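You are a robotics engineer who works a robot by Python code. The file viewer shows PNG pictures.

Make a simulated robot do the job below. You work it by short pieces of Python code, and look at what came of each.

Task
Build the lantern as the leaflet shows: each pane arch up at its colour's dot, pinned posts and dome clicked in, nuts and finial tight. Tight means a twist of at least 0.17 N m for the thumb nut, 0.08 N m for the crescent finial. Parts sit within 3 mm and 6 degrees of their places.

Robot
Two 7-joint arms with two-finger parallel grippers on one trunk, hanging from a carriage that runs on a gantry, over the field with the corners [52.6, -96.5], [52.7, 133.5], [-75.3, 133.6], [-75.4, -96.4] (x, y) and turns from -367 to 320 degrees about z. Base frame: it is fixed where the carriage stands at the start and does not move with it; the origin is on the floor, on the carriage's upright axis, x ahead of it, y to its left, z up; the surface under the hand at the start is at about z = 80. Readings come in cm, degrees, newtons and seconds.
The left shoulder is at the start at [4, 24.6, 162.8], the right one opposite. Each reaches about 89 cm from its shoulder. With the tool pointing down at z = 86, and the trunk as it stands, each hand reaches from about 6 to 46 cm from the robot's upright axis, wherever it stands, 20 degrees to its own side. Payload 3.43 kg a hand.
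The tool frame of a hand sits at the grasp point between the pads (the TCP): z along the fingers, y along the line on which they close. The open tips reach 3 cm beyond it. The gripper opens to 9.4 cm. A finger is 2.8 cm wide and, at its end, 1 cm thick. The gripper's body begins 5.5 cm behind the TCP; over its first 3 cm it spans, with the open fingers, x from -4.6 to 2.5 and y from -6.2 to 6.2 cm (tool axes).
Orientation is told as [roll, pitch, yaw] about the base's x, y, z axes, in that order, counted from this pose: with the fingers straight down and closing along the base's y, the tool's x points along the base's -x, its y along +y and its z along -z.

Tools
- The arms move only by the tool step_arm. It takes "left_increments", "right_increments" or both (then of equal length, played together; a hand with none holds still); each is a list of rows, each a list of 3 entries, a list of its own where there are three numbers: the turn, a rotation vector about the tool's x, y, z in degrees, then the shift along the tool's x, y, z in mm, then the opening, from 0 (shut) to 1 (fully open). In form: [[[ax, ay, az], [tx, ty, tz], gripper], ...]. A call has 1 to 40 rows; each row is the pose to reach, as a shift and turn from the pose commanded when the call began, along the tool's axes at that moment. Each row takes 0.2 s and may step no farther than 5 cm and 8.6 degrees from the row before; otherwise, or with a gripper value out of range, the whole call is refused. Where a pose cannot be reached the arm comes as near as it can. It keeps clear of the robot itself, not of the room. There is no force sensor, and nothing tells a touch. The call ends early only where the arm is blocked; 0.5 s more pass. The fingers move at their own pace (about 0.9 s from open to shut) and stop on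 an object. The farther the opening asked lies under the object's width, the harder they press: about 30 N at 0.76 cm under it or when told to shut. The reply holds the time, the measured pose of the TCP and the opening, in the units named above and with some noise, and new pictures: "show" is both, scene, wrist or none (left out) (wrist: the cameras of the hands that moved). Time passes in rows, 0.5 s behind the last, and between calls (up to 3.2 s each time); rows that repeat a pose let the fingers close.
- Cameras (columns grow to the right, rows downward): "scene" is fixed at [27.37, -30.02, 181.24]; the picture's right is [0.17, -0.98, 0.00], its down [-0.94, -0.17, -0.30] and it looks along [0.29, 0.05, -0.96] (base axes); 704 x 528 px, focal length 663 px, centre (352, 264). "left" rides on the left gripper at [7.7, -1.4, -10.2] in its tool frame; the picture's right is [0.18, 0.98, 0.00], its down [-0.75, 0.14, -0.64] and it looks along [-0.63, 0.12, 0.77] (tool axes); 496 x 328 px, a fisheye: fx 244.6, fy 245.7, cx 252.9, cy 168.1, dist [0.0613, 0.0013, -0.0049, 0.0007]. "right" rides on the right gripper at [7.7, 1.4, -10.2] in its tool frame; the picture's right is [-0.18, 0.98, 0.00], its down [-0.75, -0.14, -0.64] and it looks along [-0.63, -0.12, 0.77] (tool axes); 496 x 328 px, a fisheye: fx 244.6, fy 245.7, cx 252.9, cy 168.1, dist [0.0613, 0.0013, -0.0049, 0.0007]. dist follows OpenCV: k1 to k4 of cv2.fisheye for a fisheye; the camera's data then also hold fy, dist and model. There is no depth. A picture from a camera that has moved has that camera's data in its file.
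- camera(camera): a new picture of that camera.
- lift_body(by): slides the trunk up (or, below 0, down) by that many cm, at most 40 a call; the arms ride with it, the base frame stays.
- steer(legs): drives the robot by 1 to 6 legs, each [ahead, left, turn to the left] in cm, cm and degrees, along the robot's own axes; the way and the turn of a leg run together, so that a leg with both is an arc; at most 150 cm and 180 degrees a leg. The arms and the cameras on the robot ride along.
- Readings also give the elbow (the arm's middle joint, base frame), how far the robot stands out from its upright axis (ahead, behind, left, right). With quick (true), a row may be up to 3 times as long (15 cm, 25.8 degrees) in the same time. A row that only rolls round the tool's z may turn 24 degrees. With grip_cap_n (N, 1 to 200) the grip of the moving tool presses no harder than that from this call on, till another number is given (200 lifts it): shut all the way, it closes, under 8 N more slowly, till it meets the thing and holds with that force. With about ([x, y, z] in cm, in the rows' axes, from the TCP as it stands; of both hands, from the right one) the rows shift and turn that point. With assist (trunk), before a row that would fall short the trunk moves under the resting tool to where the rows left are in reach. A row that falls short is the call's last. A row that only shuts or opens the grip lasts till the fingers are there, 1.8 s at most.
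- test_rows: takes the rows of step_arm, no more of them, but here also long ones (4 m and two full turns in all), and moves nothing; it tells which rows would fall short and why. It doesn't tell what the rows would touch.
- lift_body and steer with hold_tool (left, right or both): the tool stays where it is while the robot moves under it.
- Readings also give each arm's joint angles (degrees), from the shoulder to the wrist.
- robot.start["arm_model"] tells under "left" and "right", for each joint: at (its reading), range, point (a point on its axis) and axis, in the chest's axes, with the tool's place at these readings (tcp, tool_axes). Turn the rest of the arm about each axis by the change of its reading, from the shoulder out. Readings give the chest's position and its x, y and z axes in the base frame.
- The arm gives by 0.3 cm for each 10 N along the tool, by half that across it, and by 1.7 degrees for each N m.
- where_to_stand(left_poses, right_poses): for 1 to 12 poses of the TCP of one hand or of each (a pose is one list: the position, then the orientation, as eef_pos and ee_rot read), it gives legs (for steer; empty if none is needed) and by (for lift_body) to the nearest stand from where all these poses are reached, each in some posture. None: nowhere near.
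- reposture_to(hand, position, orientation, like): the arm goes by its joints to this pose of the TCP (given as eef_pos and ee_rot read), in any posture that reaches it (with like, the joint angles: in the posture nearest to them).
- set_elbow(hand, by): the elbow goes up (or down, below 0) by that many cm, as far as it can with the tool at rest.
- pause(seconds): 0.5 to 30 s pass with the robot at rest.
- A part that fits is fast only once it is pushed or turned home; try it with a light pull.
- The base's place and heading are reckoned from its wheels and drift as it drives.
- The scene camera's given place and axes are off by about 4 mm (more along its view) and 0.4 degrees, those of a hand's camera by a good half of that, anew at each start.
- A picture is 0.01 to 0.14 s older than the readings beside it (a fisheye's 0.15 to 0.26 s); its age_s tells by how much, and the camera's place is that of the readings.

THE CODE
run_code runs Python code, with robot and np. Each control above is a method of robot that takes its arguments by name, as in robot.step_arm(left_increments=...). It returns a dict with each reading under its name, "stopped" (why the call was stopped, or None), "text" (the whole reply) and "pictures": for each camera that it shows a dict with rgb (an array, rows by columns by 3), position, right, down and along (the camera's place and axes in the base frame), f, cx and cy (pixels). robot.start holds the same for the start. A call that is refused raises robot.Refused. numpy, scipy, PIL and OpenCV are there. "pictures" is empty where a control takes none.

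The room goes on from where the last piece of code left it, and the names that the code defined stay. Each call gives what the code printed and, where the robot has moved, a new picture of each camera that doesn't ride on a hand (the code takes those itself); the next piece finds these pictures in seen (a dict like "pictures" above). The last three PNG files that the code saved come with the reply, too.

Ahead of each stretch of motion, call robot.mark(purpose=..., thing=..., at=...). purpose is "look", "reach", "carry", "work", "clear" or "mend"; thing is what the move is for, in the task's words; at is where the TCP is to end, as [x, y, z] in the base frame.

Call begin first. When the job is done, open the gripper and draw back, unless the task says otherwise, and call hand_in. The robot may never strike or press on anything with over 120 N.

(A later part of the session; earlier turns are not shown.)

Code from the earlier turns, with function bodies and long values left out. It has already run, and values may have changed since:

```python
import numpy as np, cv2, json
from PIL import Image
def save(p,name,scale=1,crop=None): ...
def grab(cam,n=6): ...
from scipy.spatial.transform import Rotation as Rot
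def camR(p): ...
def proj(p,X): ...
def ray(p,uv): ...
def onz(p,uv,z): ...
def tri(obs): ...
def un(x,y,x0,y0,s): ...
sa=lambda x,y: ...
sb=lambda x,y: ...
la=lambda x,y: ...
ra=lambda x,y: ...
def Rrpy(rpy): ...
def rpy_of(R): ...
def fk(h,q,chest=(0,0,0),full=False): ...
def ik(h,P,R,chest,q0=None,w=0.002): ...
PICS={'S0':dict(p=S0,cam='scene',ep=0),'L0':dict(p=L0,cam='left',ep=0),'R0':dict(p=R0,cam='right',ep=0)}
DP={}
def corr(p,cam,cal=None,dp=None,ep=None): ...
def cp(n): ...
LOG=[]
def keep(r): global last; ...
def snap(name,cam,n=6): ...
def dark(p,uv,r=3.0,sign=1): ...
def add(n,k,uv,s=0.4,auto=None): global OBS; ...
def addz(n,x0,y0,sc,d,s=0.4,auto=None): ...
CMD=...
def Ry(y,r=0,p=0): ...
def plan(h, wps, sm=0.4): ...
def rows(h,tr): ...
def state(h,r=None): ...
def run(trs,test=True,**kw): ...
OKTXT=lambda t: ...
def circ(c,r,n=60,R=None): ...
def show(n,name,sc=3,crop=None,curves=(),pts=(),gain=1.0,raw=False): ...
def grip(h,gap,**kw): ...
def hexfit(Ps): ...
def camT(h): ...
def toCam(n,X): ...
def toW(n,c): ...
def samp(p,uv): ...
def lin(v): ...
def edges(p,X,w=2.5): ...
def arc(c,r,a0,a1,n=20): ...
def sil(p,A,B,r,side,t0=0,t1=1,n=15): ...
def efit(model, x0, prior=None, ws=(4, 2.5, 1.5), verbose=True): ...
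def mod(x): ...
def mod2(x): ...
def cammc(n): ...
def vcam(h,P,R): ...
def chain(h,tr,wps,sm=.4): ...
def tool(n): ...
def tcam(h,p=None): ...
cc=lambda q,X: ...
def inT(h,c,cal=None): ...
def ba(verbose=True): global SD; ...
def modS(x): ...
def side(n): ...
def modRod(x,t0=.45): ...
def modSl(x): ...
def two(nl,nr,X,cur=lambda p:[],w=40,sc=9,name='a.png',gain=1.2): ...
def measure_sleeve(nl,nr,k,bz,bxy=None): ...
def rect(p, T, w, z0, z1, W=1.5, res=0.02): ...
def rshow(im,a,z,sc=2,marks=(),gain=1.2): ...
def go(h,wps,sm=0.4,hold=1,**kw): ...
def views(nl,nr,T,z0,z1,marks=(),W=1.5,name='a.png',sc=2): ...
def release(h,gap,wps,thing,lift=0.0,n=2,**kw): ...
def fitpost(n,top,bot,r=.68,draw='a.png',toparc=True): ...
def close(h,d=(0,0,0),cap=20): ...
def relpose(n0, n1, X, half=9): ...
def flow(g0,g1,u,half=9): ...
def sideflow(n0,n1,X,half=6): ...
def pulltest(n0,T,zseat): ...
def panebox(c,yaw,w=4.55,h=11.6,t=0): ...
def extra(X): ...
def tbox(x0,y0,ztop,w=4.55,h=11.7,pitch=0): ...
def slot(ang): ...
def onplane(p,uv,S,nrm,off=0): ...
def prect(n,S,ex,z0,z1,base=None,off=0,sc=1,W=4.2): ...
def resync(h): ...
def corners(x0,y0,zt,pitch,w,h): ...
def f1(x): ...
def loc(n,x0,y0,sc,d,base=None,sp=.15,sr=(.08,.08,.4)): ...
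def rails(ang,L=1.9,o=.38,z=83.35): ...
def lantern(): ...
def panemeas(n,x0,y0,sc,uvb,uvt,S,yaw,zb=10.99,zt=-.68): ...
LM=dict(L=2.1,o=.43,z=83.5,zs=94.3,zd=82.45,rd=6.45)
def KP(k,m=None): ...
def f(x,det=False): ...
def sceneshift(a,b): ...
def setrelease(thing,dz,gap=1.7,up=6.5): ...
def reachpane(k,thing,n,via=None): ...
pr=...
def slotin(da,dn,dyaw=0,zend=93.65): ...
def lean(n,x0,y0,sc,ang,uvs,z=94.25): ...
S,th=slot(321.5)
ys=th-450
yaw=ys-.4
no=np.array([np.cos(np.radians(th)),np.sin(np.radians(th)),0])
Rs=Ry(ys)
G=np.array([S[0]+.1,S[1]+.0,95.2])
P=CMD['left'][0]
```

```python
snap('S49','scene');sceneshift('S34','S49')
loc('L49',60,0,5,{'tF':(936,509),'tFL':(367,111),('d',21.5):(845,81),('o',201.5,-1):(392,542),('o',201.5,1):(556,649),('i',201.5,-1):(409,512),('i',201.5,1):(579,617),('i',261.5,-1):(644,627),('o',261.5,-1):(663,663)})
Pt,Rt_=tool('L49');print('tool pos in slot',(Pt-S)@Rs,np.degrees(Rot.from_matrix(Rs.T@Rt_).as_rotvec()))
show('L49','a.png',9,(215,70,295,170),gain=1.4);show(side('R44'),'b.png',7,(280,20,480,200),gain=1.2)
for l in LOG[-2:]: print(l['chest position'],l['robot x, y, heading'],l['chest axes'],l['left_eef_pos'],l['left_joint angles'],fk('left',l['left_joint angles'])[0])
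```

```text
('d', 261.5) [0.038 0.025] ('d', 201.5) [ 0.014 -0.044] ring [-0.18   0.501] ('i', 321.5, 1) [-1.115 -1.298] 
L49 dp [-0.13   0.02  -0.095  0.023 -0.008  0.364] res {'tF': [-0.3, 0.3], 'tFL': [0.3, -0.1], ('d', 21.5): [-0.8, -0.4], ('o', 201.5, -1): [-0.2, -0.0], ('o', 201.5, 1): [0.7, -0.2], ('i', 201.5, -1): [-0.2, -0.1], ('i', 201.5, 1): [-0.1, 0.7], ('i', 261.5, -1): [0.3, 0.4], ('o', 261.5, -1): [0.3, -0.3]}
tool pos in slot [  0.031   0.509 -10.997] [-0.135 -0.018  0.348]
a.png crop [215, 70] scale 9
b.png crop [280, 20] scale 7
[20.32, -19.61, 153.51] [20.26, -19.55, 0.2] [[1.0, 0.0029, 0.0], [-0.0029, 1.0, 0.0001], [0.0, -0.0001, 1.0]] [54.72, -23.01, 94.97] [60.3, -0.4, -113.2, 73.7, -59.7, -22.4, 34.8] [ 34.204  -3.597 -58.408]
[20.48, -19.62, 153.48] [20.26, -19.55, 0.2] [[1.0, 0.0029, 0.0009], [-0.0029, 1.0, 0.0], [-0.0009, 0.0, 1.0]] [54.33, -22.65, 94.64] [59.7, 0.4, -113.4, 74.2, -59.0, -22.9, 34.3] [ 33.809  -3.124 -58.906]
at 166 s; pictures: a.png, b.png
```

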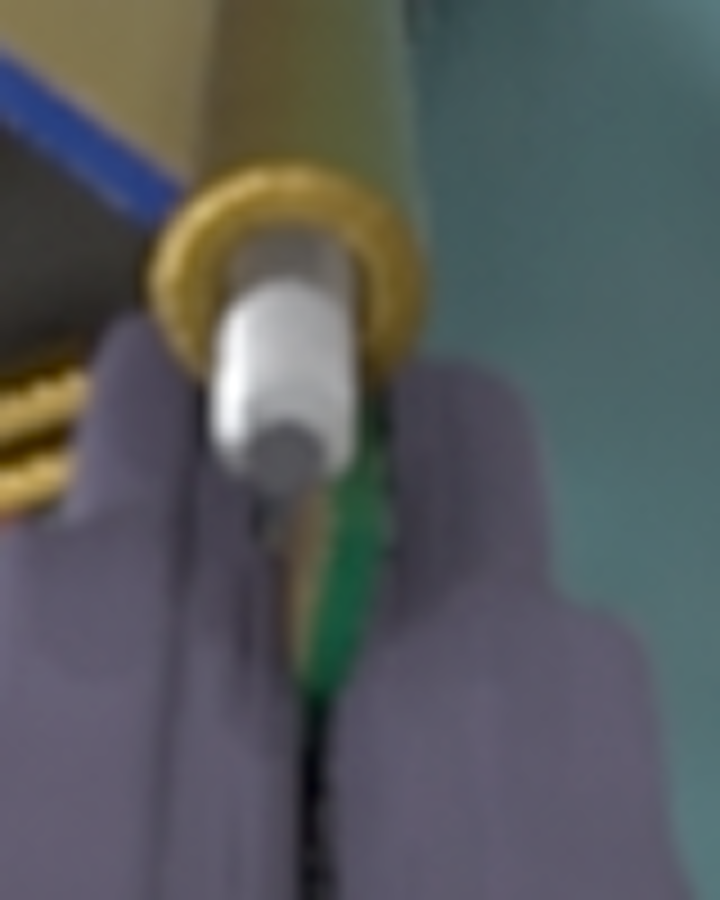

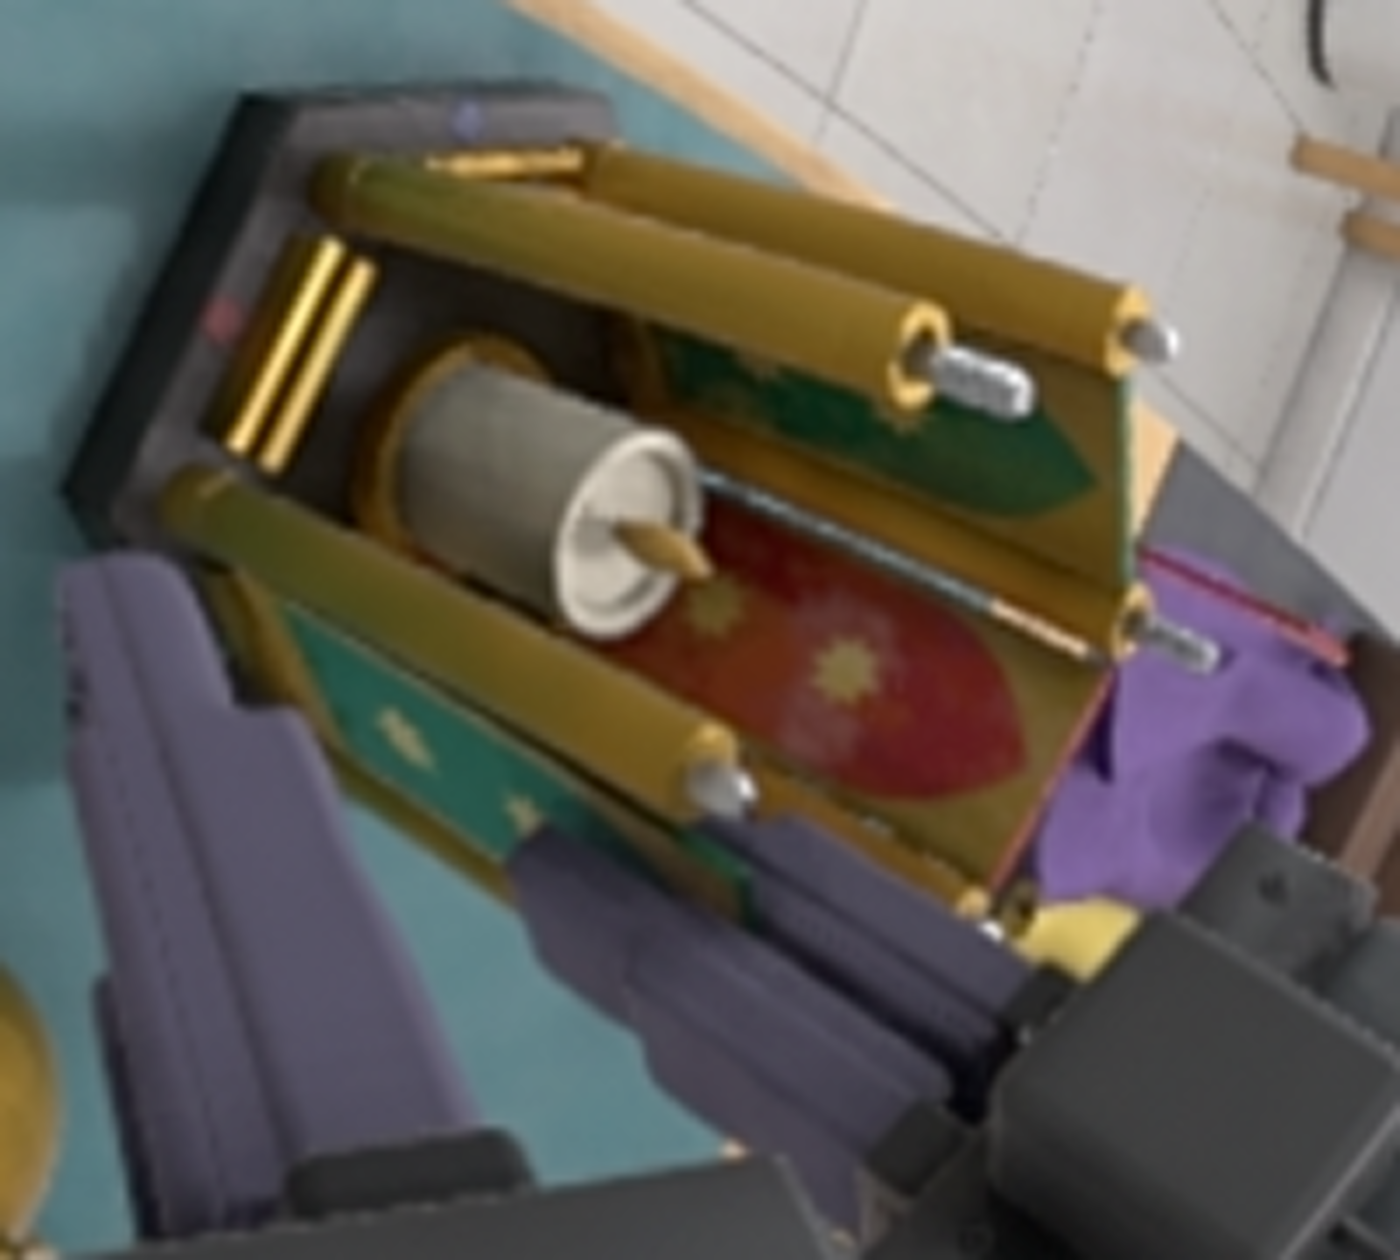

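```python
P=CMD['left'][0].copy();robot.mark(purpose='mend',thing='green pane',at=[P[0],P[1],93.5])
go('left',[((P[0],P[1],95.25),None,None,3)],hold=2)
snap('L50','left');snap('R45','right');print(cammc('L50'))
show('L50','a.png',5,(60,0,300,170),gain=1.3);show(side('R45'),'b.png',7,(280,20,480,200),gain=1.2)
```

```text
rows 7 t 168.0 stopped None
left cmd [ 54.181 -22.274  95.25 ] [   0.       0.    -128.826] | meas-cmd [-0.171  0.054 -0.05 ] [-0.078  0.063 -0.374] gap 0.65 q [60.6, 0.9, -113.9, 75.9, -59.3, -22.9, 35.7] chestz 153.62
[  7.52   -1.509 -10.17 ]
a.png crop [60, 0] scale 5
b.png crop [280, 20] scale 7
at 168 s; pictures: scene, a.png, b.png
```

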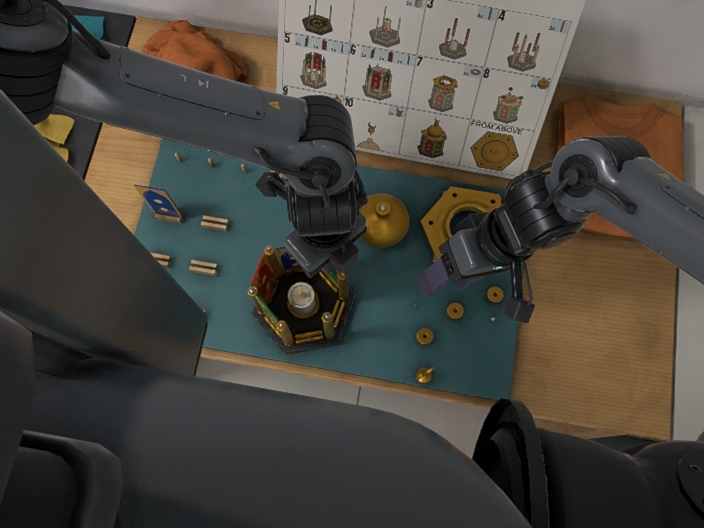

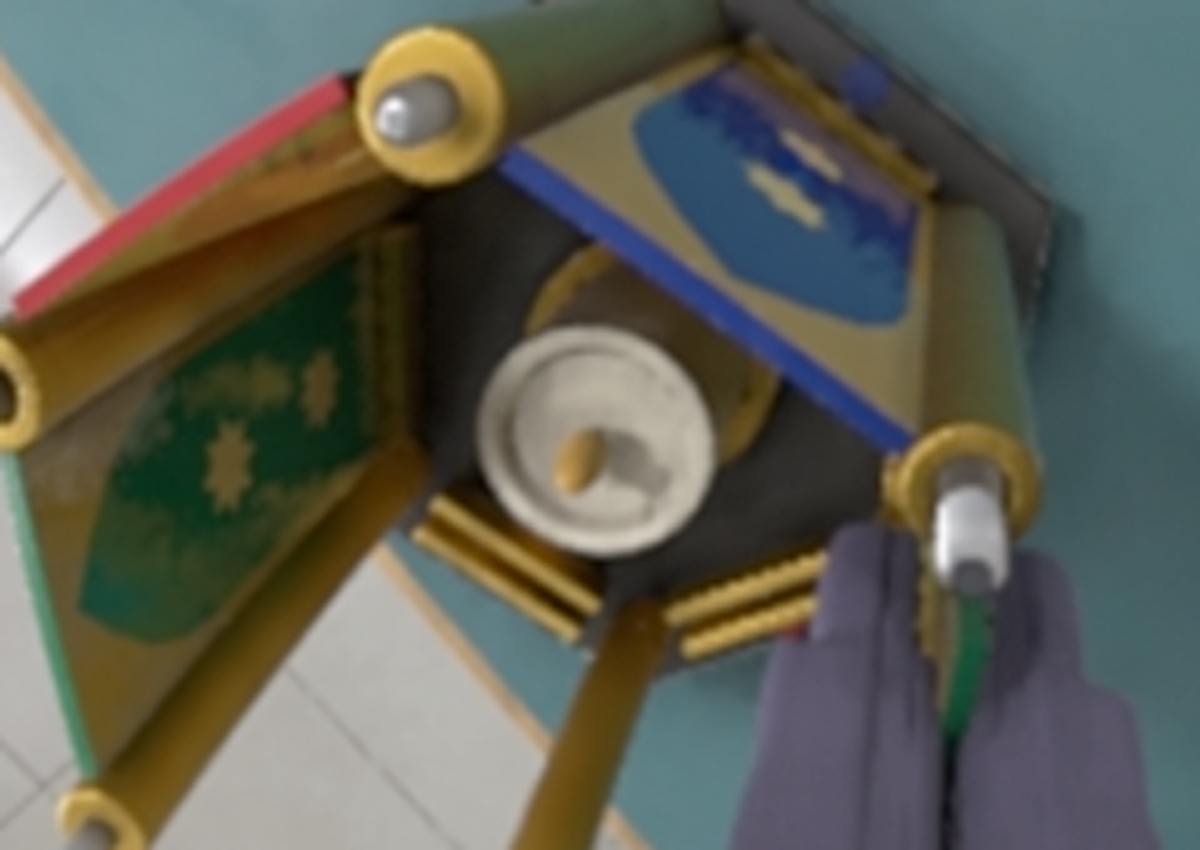

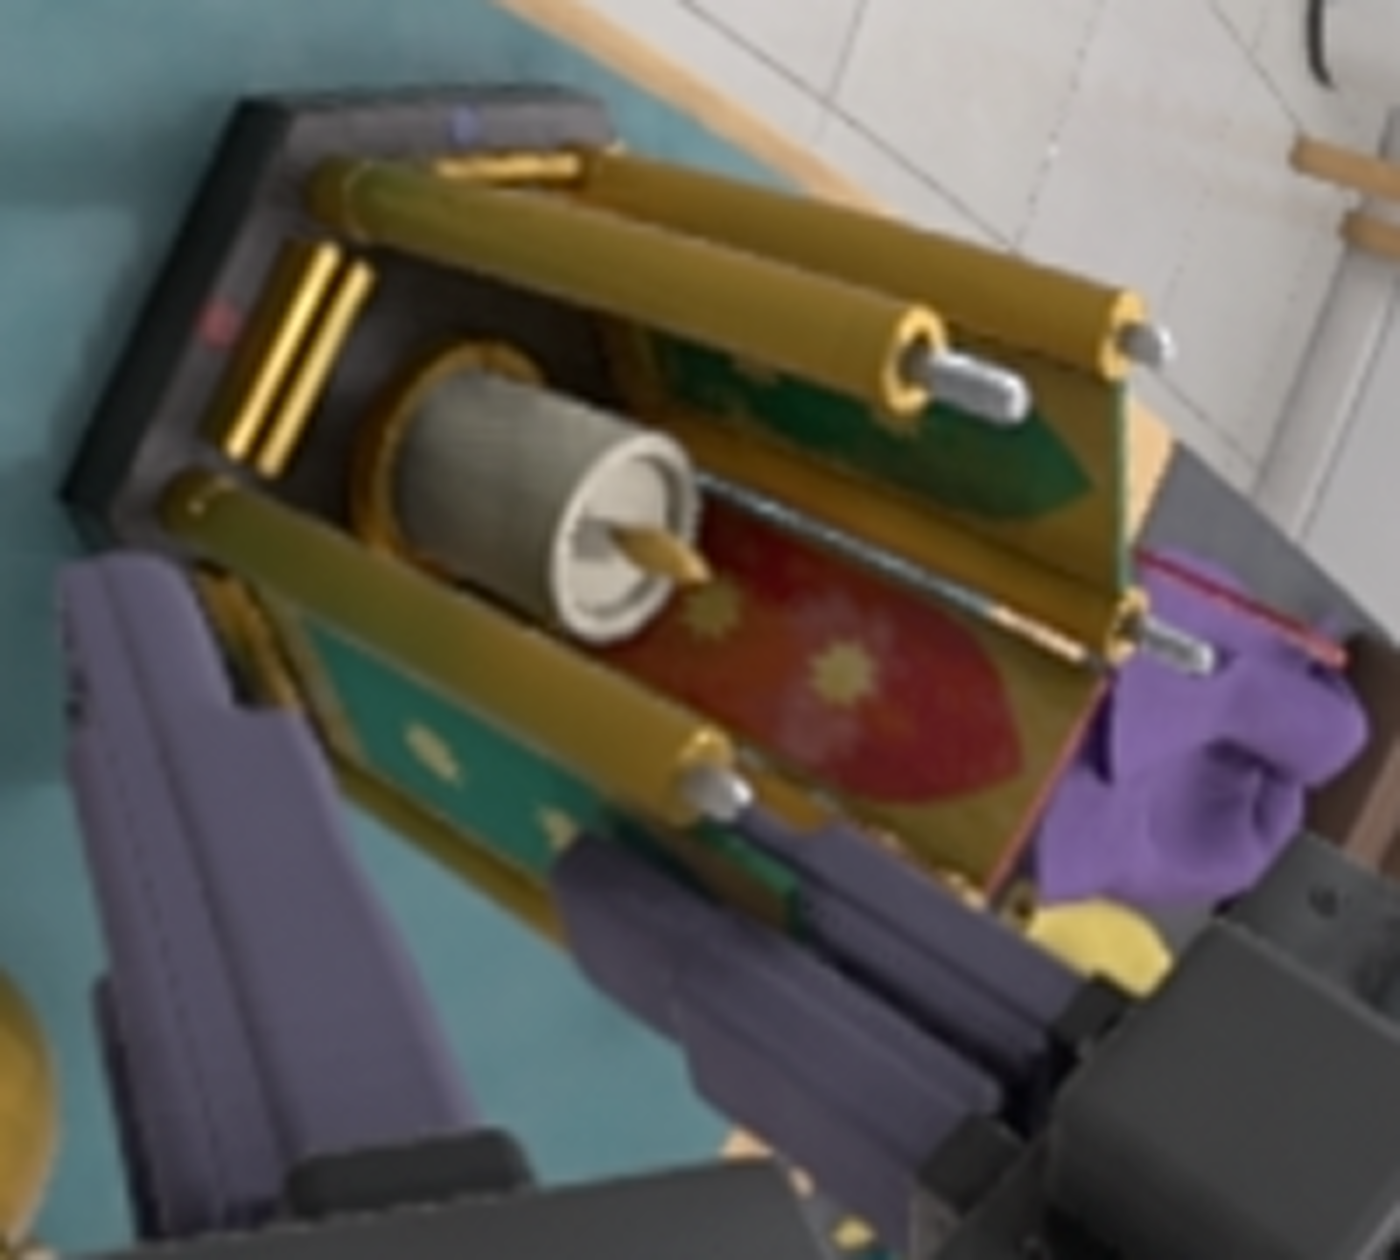

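```python
loc('L50',60,0,5,{'tF':(968,488),'tFL':(431,106),('d',21.5):(866,82),('o',201.5,-1):(416,533),('o',201.5,1):(577,638),('i',201.5,-1):(433,502),('i',201.5,1):(598,607),('i',261.5,-1):(666,617),('o',261.5,-1):(685,652)})
Pt,Rt_=tool('L50');d=(Pt-S)@Rs;print('tool pos in slot',d,np.degrees(Rot.from_matrix(Rs.T@Rt_).as_rotvec()))
```

```text
L50 dp [-0.016 -0.007 -0.15   0.021 -0.105  0.384] res {'tF': [-0.1, 1.0], 'tFL': [-0.0, -0.2], ('d', 21.5): [-0.7, -0.1], ('o', 201.5, -1): [0.0, -0.3], ('o', 201.5, 1): [0.8, -0.3], ('i', 201.5, -1): [0.1, -0.1], ('i', 201.5, 1): [0.5, 0.5], ('i', 261.5, -1): [0.0, 0.2], ('o', 261.5, -1): [-0.2, -0.4]}
tool pos in slot [  0.07    0.188 -11.6  ] [-0.099  0.062  0.227]
at 168 s; pictures: none, as the robot has not moved
```

```python
def rodin(n,uv,zt):
    q=tcam('left');return onz(q,uv,zt)
for n,uv,tz in(('L42',un(981,640,60,0,5),93.65),('L39',un(343,668,190,0,5),93.72),('L38',un(404,740,190,0,6),94.35),('L50',un(972,574,60,0,5),95.25),('L49',un(935,600,60,0,5),94.7),('L48',un(1043,637,60,0,6),95.2),('L41',un(971,648,60,0,6),95.3),('L37',un(660,583,160,0,5),95.3)):
    print(n,rodin(n,uv,tz-.2-96.0))
```

```text
L42 [ 3.33  -0.191 -2.55 ]
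L39 [ 3.063 -0.044 -2.48 ]
L38 [ 3.145 -0.096 -1.85 ]
L50 [ 3.039 -0.182 -0.95 ]
L49 [ 3.029 -0.498 -1.5  ]
L48 [ 3.317 -1.117 -1.   ]
L41 [ 3.097 -1.612 -0.9  ]
L37 [ 3.241  1.464 -0.9  ]
at 168 s; pictures: none, as the robot has not moved
```

```python
def slotin(da,dn,dyaw=0,zend=93.6,zmid=None):
    P,R,g=CMD['left'];ex,ey=Rs[:,0],Rs[:,1];R2=Rot.from_euler('z',dyaw,degrees=True).as_matrix()@R
    P1=P+da*ex+.3*dn*ey;P2=P+da*ex+dn*ey
    go('left',[(P1,R2,None,2.5),(P2,None,None,2.5),(P2,None,None,2.5,.45),((P2[0],P2[1],zend),None,None,2.2)])
slotin(-.1,-.16,.15,zend=93.58)
snap('L51','left');snap('R46','right');print(cammc('L51'))
show('L51','a.png',5,(60,0,300,170),gain=1.3);Image.fromarray(prect('R46',S,Rs[:,0],82,97,pr,.13,sc=1)).save('b.png')
```

```text
rows 10 t 170.3 stopped None
left cmd [ 53.994 -22.253  93.58 ] [   0.       0.    -128.676] | meas-cmd [ 0.006 -0.427  0.82 ] [-0.047 -0.219 -0.124] gap 0.66 q [59.5, -0.1, -114.1, 73.9, -58.7, -23.1, 35.2] chestz 153.63
[  7.283  -1.083 -10.99 ]
a.png crop [60, 0] scale 5
at 170 s; pictures: scene, a.png, b.png
```

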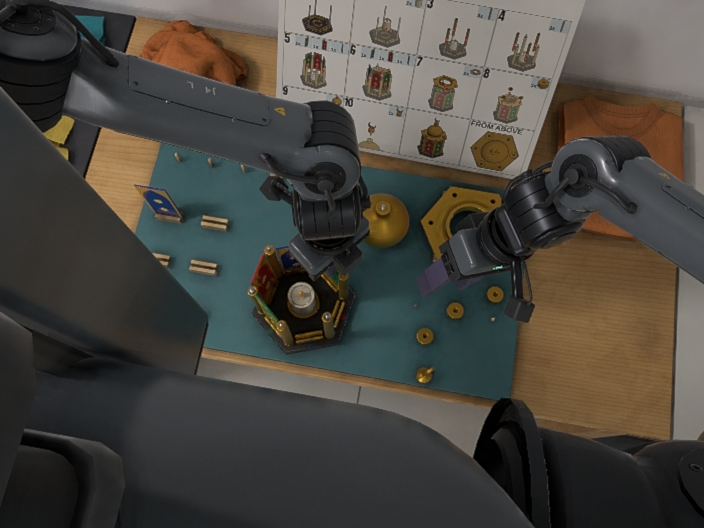

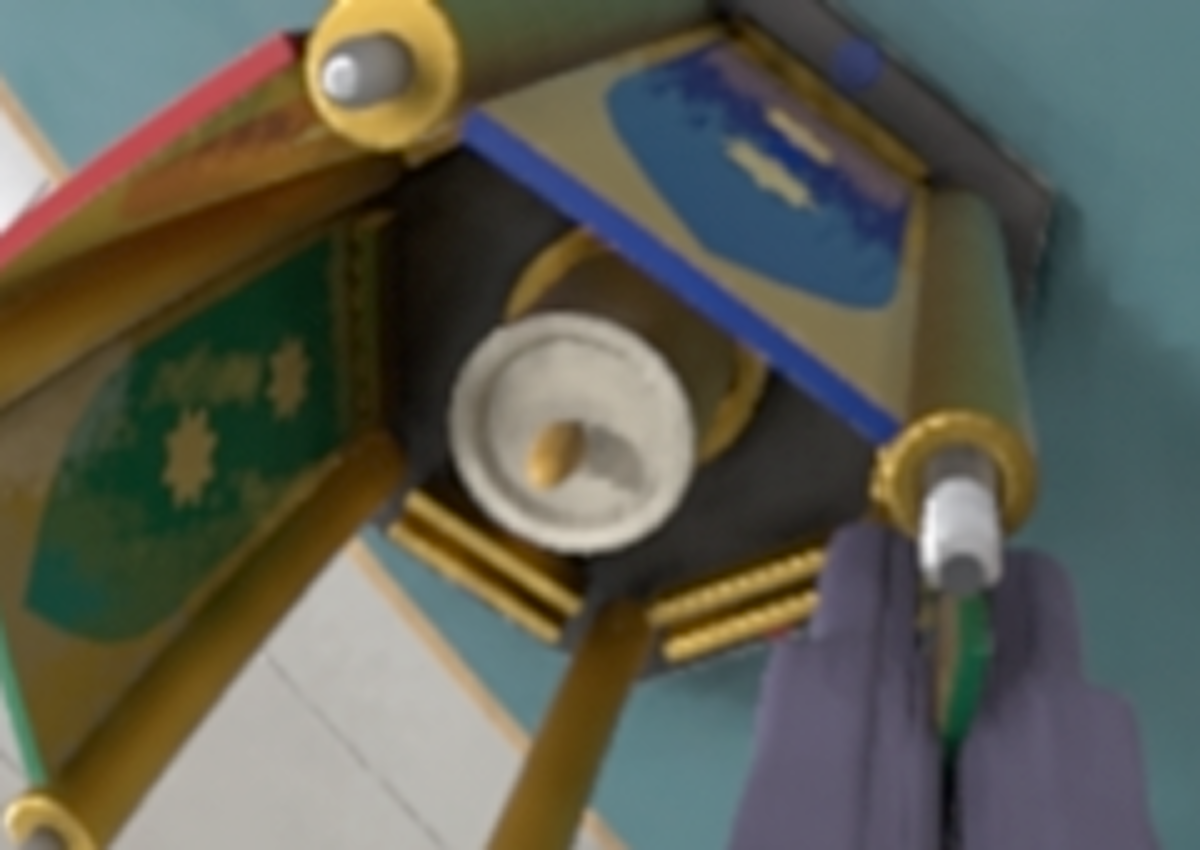

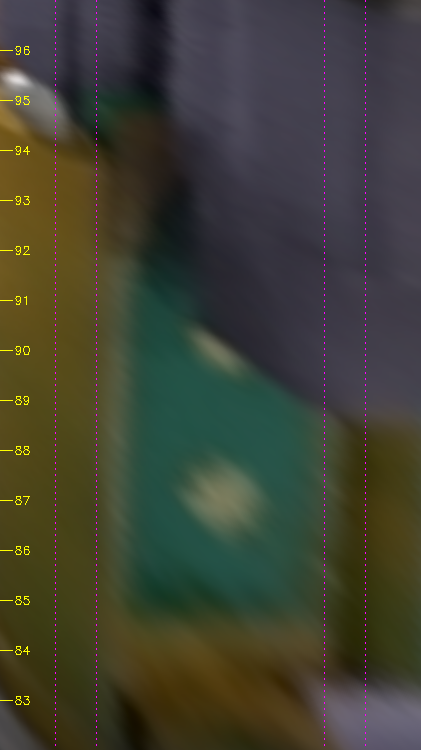

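```python
P=CMD['left'][0].copy()
go('left',[((P[0],P[1],94.85),None,None,3)],hold=2)
snap('L52','left');snap('R47','right');print(cammc('L52'))
ims=[]
for n in('R42','R43','R45','R44','R46','R47'):
    ims.append(show(dict(pr,rgb=PICS[n]['p']['rgb']),None,10,(300,92,348,140),[(r,1) for r in rails(321.5,LM['L'],LM['o'],LM['z'])] if n=='R42' else [],gain=1.6))
Image.fromarray(np.vstack([np.hstack(ims[:3]),np.hstack(ims[3:])])).save('b.png')
show('L52','a.png',5,(60,0,300,170),gain=1.3)
```

```text
rows 7 t 171.8 stopped None
left cmd [ 53.994 -22.253  94.85 ] [   0.       0.    -128.676] | meas-cmd [-0.004 -0.217 -0.19 ] [-0.484  0.515  0.075] gap 0.65 q [59.8, 1.1, -113.6, 75.2, -58.7, -22.7, 35.0] chestz 153.61
[ 7.44  -1.336 -9.96 ]
a.png crop [60, 0] scale 5
at 172 s; pictures: scene, b.png, a.png
```

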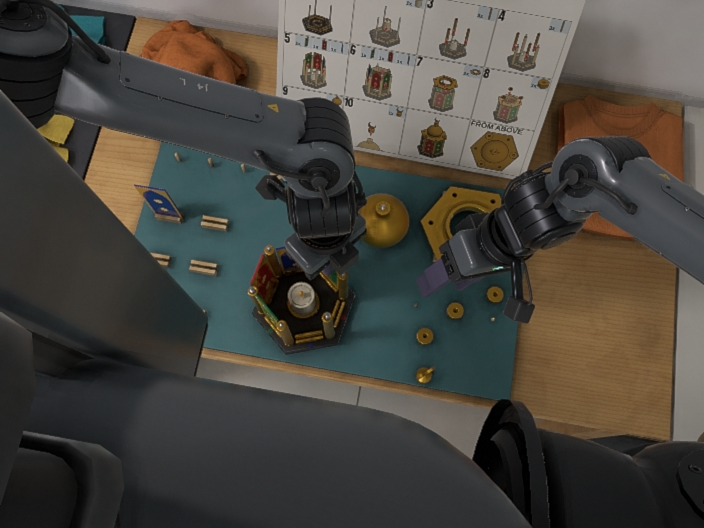

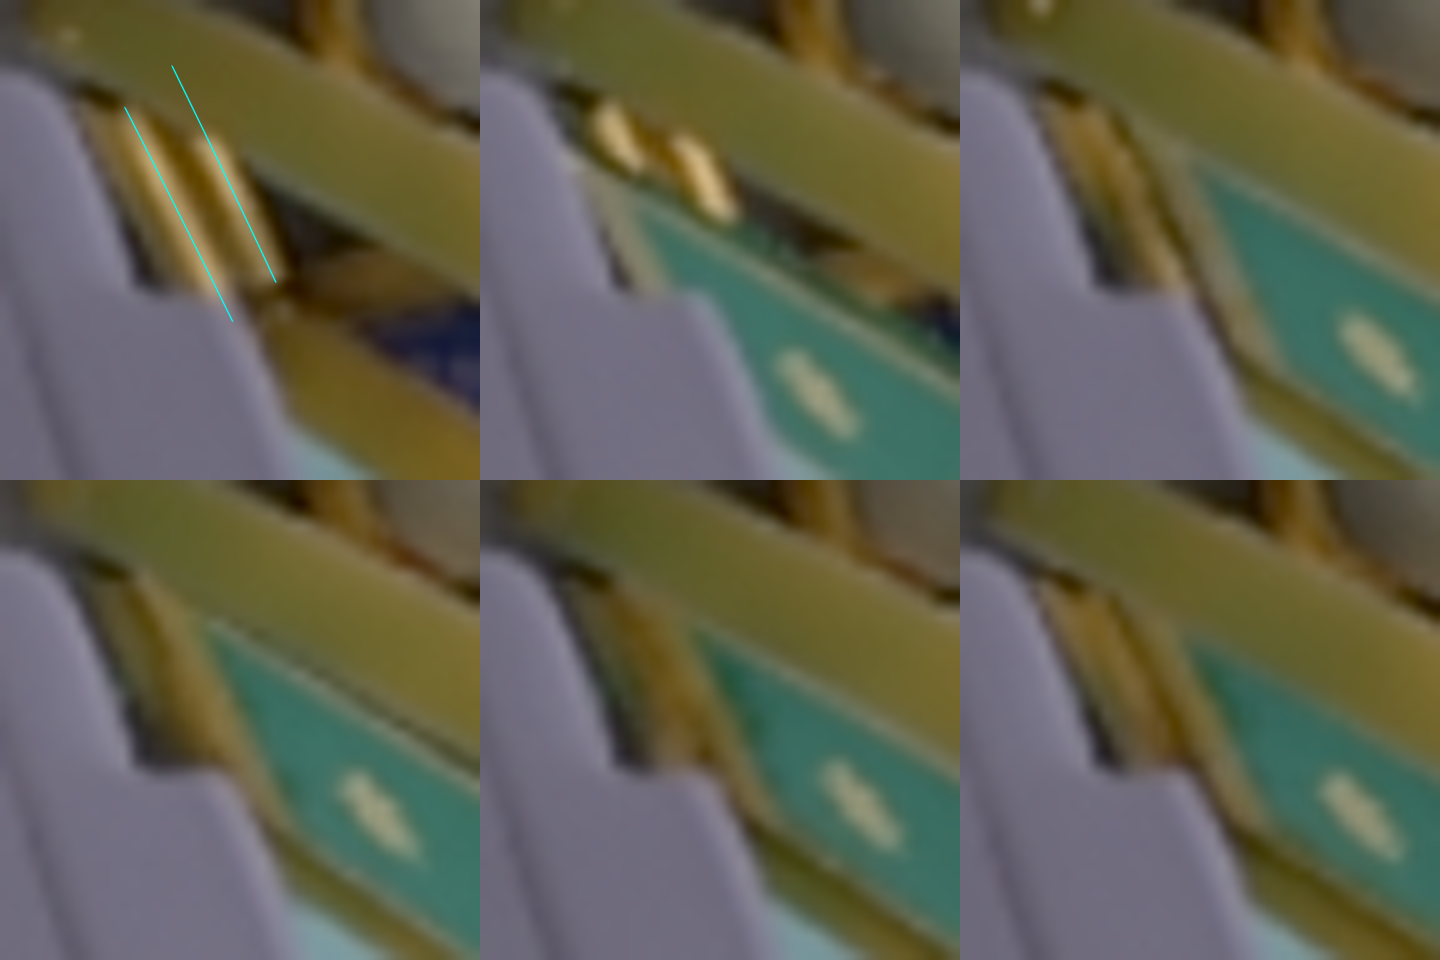

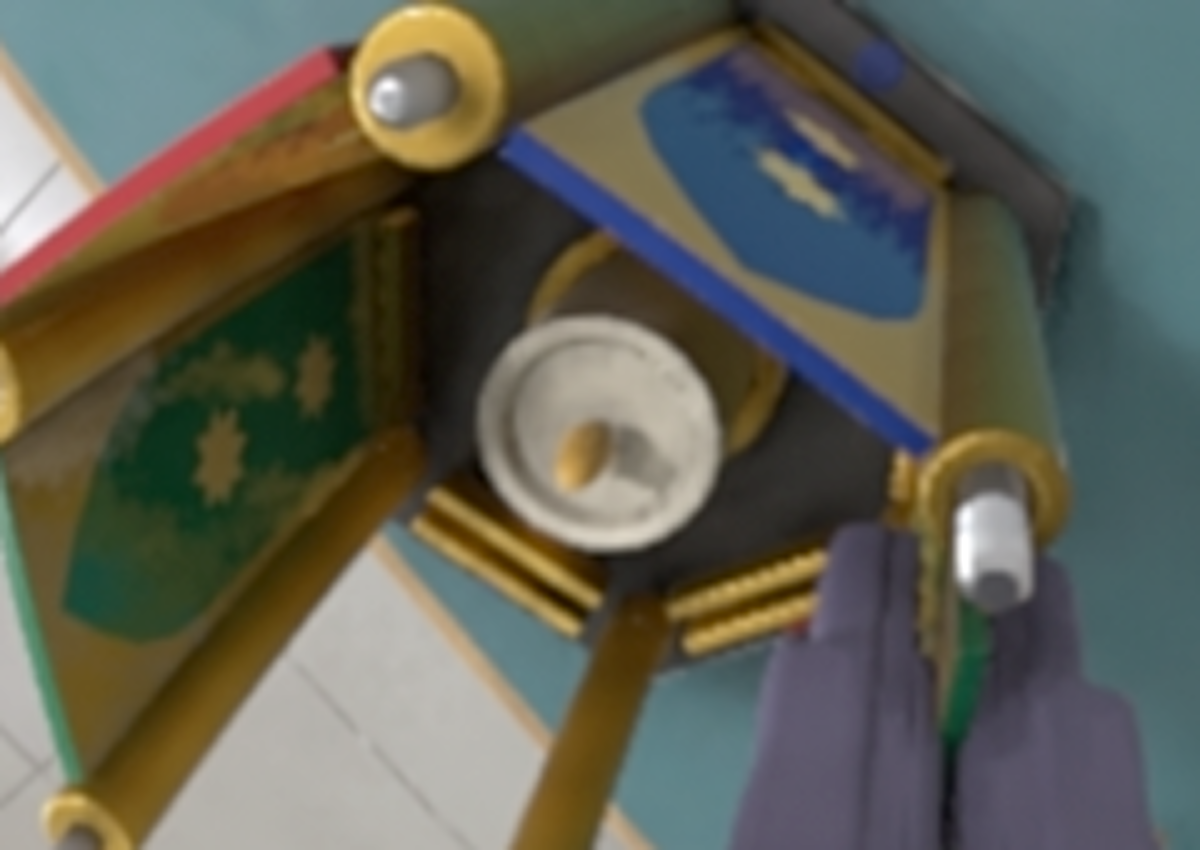

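```python
def star(n,uv0):
    p=dict(pr,rgb=PICS[n]['p']['rgb']);q=dict(p,rgb=p['rgb'][...,[0,0,0]]);return dark(q,np.array(uv0,float),6,-1)
for n,uv in(('R43',(333.3,130.9)),('R45',(341.4,127.1)),('R44',(337.4,125.2)),('R46',(337.8,124)),('R47',(339.6,125.3))):
    u=star(n,uv);s_=''
    for al in(-.2,0,.2):
        X=onplane(pr,u,S,Rs[:,0],al);d=(X-S)@Rs;s_+=' | along %.1f normal %.2f bottom z %.2f'%(al,d[1]-.14,X[2]-3.65)
    print(n,u,s_)
loc('L52',60,0,5,{'tF':(993,499),'tFL':(429,87),('d',21.5):(880,66),('o',201.5,-1):(416,521),('o',201.5,1):(579,632),('i',201.5,-1):(433,490),('i',201.5,1):(600,602),('i',261.5,-1):(667,613),('o',261.5,-1):(686,649)})
Pt,Rt_=tool('L52');d=(Pt-S)@Rs;print('tool pos in slot',d,np.degrees(Rot.from_matrix(Rs.T@Rt_).as_rotvec()),rodin('L52',un(996,586,60,0,5),-1.35))
for n in('L48','L50','L51','L52'):
    Pt,Rt_=tool(n) if n in DP else (None,None)
    if Pt is not None: print(n,'bottom centre',(Pt+Rt_@[.1,0,10.8]-S)@Rs)
a=[show(n,None,9,(230,95,280,160),gain=1.4) for n in('L48','L50','L51','L52')];Image.fromarray(np.hstack(a)).save('a.png')
```

```text
R43 [333.342 130.934]  | along -0.2 normal 1.24 bottom z 84.15 | along 0.0 normal 1.16 bottom z 83.97 | along 0.2 normal 1.08 bottom z 83.80
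R45 [341.4   127.032]  | along -0.2 normal 0.26 bottom z 84.56 | along 0.0 normal 0.17 bottom z 84.38 | along 0.2 normal 0.08 bottom z 84.21
R44 [337.197 124.753]  | along -0.2 normal 0.30 bottom z 83.84 | along 0.0 normal 0.21 bottom z 83.66 | along 0.2 normal 0.12 bottom z 83.48
R46 [337.634 124.111]  | along -0.2 normal 0.20 bottom z 83.82 | along 0.0 normal 0.11 bottom z 83.63 | along 0.2 normal 0.02 bottom z 83.45
R47 [339.337 124.799]  | along -0.2 normal 0.16 bottom z 84.08 | along 0.0 normal 0.07 bottom z 83.90 | along 0.2 normal -0.02 bottom z 83.72
L52 dp [-0.091  0.187 -0.144  0.017 -0.01   0.549] res {'tF': [-0.6, 0.4], 'tFL': [0.2, -0.3], ('d', 21.5): [-0.4, -0.1], ('o', 201.5, -1): [-0.5, 0.1], ('o', 201.5, 1): [0.5, -0.3], ('i', 201.5, -1): [-0.3, 0.3], ('i', 201.5, 1): [0.3, 0.3], ('i', 261.5, -1): [0.3, -0.0], ('o', 261.5, -1): [0.2, -0.7]}
tool pos in slot [ -0.122   0.052 -11.089] [ 0.115 -0.664 -0.433] [ 3.17  -0.009 -1.35 ]
L48 bottom centre [-0.191  1.135 -0.659]
L50 bottom centre [ 0.182  0.207 -0.8  ]
L52 bottom centre [-0.147  0.03  -0.288]
at 172 s; pictures: a.png
```

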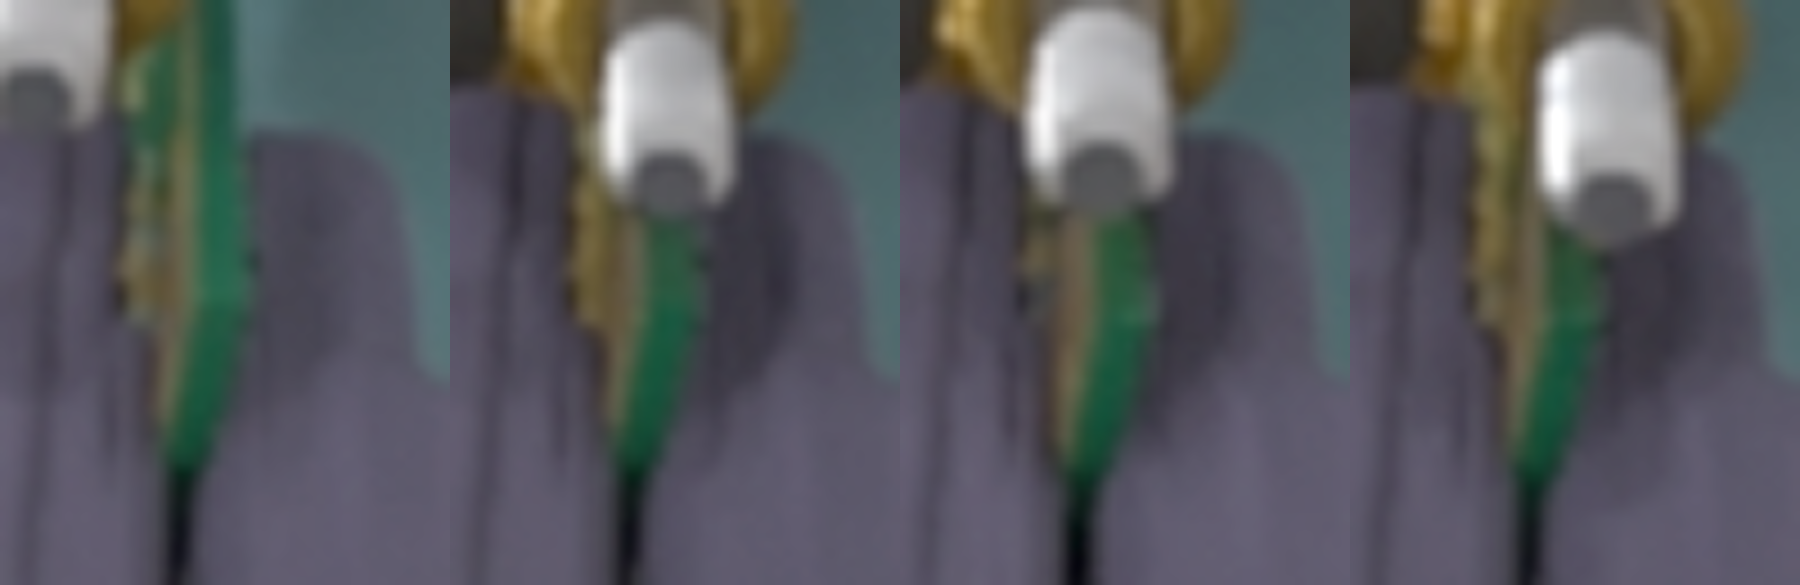

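```python
P=CMD['left'][0].copy();ex,ey=Rs[:,0],Rs[:,1]
go('left',[(P+[0,0,.3]+.4*ey-.05*ex,None,None,2.5),(P+[0,0,.3]+1.25*ey,None,None,2.5)],hold=2)
snap('L53','left');snap('R48','right');print(cammc('L53'))
show('L53','a.png',6,(60,0,300,170),gain=1.3)
Image.fromarray(np.hstack([prect(n,S,Rs[:,0],82,97,pr,1.3,sc=1.3) for n in('R43','R48')])).save('b.png')
```

```text
rows 7 t 173.3 stopped None
left cmd [ 54.972 -23.031  95.15 ] [   0.       0.    -128.676] | meas-cmd [-0.162  0.071  0.01 ] [-0.234  0.187  0.076] gap 0.65 q [60.3, -0.3, -113.1, 73.3, -59.5, -22.1, 34.7] chestz 153.62
[  7.512  -1.596 -10.19 ]
a.png crop [60, 0] scale 6
at 173 s; pictures: scene, a.png, b.png
```

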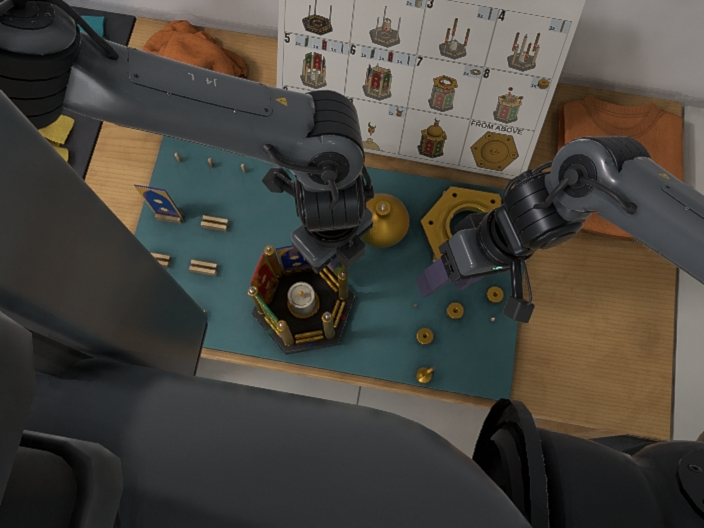

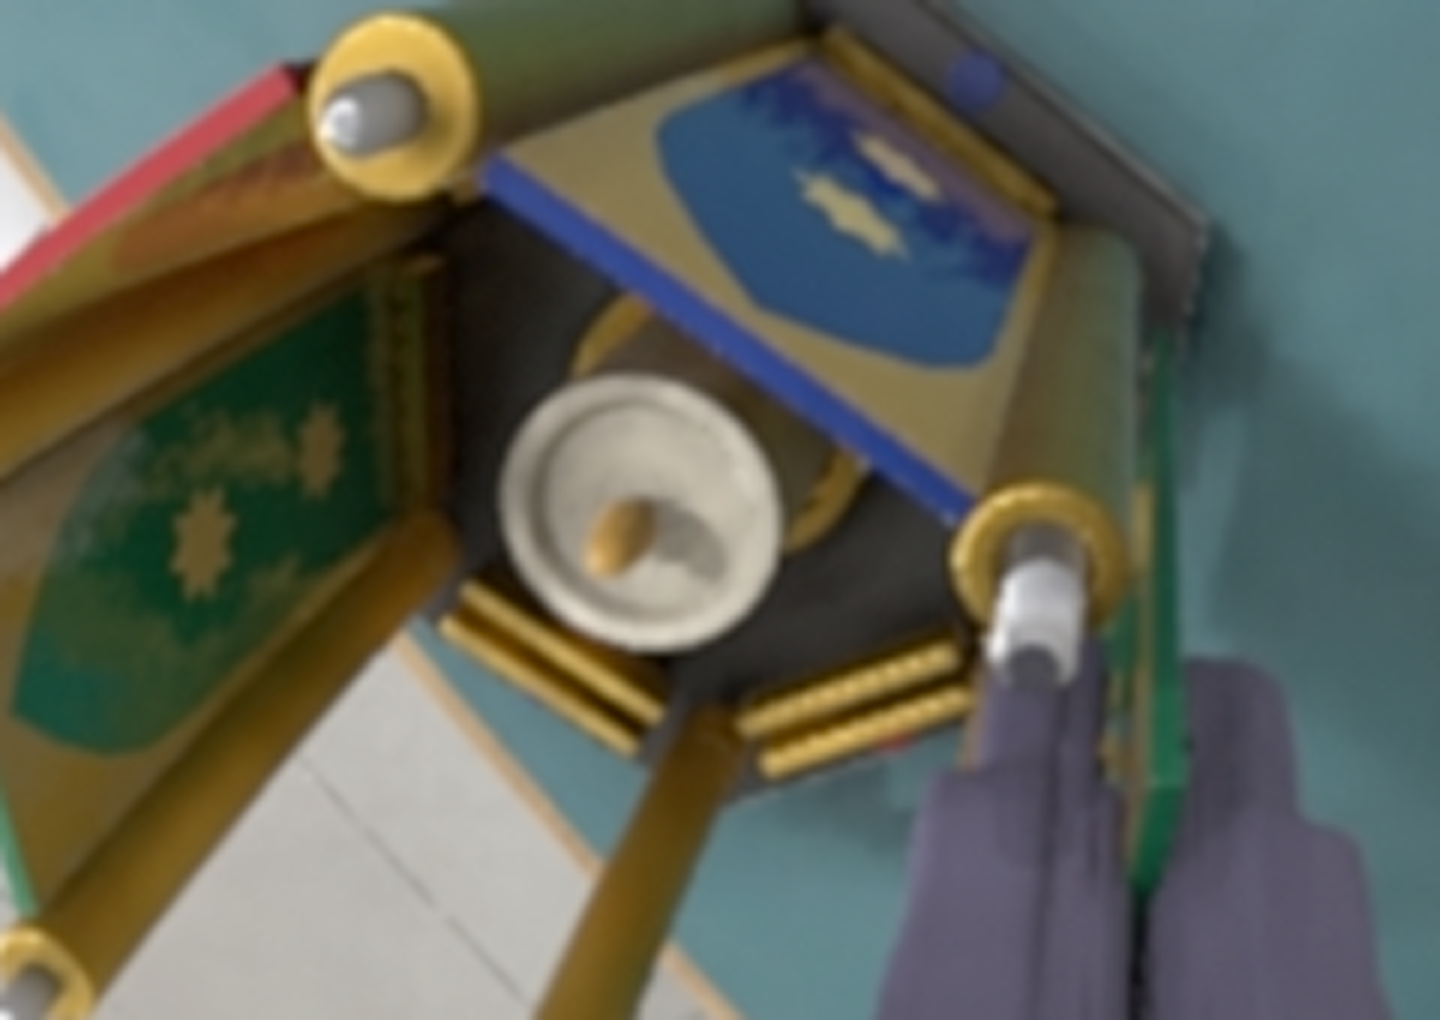

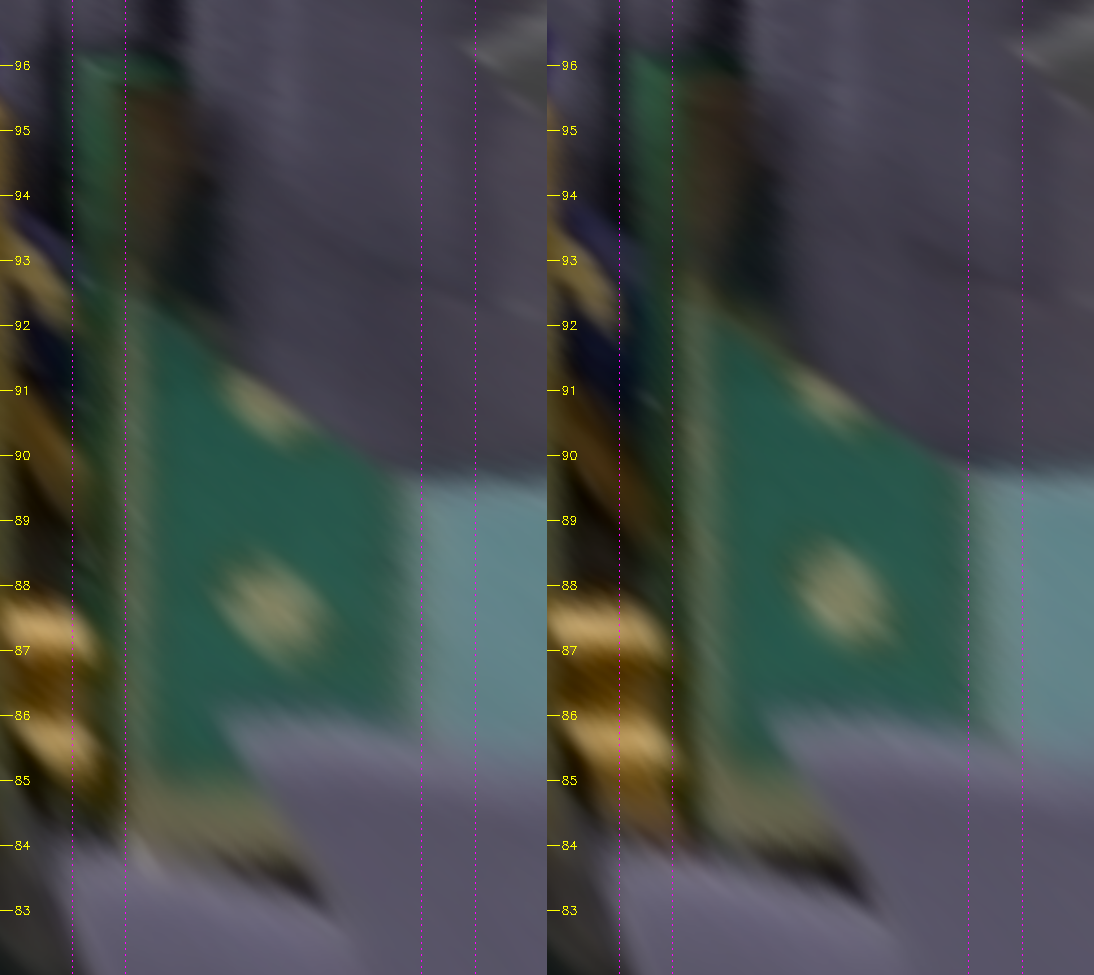

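```python
loc('L53',60,0,6,{'tF':(1041,561),'tFL':(395,106),('d',21.5):(974,81),('o',21.5,-1):(1056,203),('o',201.5,-1):(442,622),('o',201.5,1):(635,750),('i',201.5,-1):(463,590),('i',201.5,1):(661,716),('i',261.5,-1):(741,724),('o',261.5,-1):(763,767),('i',261.5,1):(953,652)})
m=panemeas('L53',60,0,6,(1162,328),(1162,785),S,ys,zb=10.7,zt=-.93)
for n in('R43','R48'):
    p=dict(pr,rgb=PICS[n]['p']['rgb']);im,a,z,w=rect(p,S+Rs[:,1]*1.3,-Rs[:,0],85.3,91.8,4.2);print(n,w)
    rg=(im[...,0]-im[...,1]*.9);i0=np.where((a<2.7)&(a>1.3))[0];c=[]
    for k in range(0,len(z),10):
        v=rg[k,i0];wv=np.clip(v-(v.max()-6),0,None);c.append((z[k],(wv*a[i0]).sum()/wv.sum()))
    c=np.array(c);pf=np.polyfit(c[:,0],c[:,1],1);print('border tilt deg',np.degrees(pf[0]),'along at 84',-np.polyval(pf,84),'at 96',-np.polyval(pf,96))
```

```text
L53 dp [ 0.009  0.038 -0.132  0.085 -0.046  0.382] res {'tF': [0.1, 0.7], 'tFL': [-0.0, -0.1], ('d', 21.5): [-0.6, -0.4], ('o', 21.5, -1): [-1.3, 1.2], ('o', 201.5, -1): [0.1, 0.0], ('o', 201.5, 1): [0.7, -0.2], ('i', 201.5, -1): [-0.1, -0.6], ('i', 201.5, 1): [0.2, 0.0], ('i', 261.5, -1): [-0.1, 0.4], ('o', 261.5, -1): [-0.1, -0.3], ('i', 261.5, 1): [0.5, -0.5]}
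corner in tool [ 2.783 -0.034 10.7  ]  along-err 0.470 normal 1.173 z 84.32
corner in tool [ 2.225 -0.059 -0.93 ]  along-err -0.065 normal 1.141 z 95.95
tool rpy vs slot [-0.04  -0.111 -0.196] tool pos [ -0.011   1.209 -11.56 ]
R43 [-0.623 -0.782 -0.   ]
border tilt deg -3.0888797888290886 along at 84 -2.6759587910624756 at 96 -2.0290253209019786
R48 [-0.623 -0.782 -0.   ]
border tilt deg -6.385984462587747 along at 84 -2.9394295037329687 at 96 -1.6019520454926877
at 173 s; pictures: none, as the robot has not moved
```

```python
P,R,g=CMD['left'];R2=Rot.from_euler('z',-.15,degrees=True).as_matrix()@R@Rot.from_euler('y',-2.2,degrees=True).as_matrix()
go('left',[(P-.04*ex-.2*ey,R2,None,1),(P-.04*ex-1.16*ey+[0,0,-.2],None,None,2.5)],hold=2)
snap('L54','left');snap('R49','right');print(cammc('L54'))
show('L54','a.png',6,(60,0,300,170),gain=1.3)
```

```text
rows 7 t 174.8 stopped None
left cmd [ 54.039 -22.34   94.95 ] [   0.      -2.2   -128.826] | meas-cmd [-0.019 -0.02  -0.2  ] [-0.266 -0.171  0.138] gap 0.65 q [59.8, 2.2, -113.0, 75.9, -57.8, -21.9, 33.9] chestz 153.62
[  7.582  -1.414 -10.078]
a.png crop [60, 0] scale 6
at 175 s; pictures: scene, a.png
```

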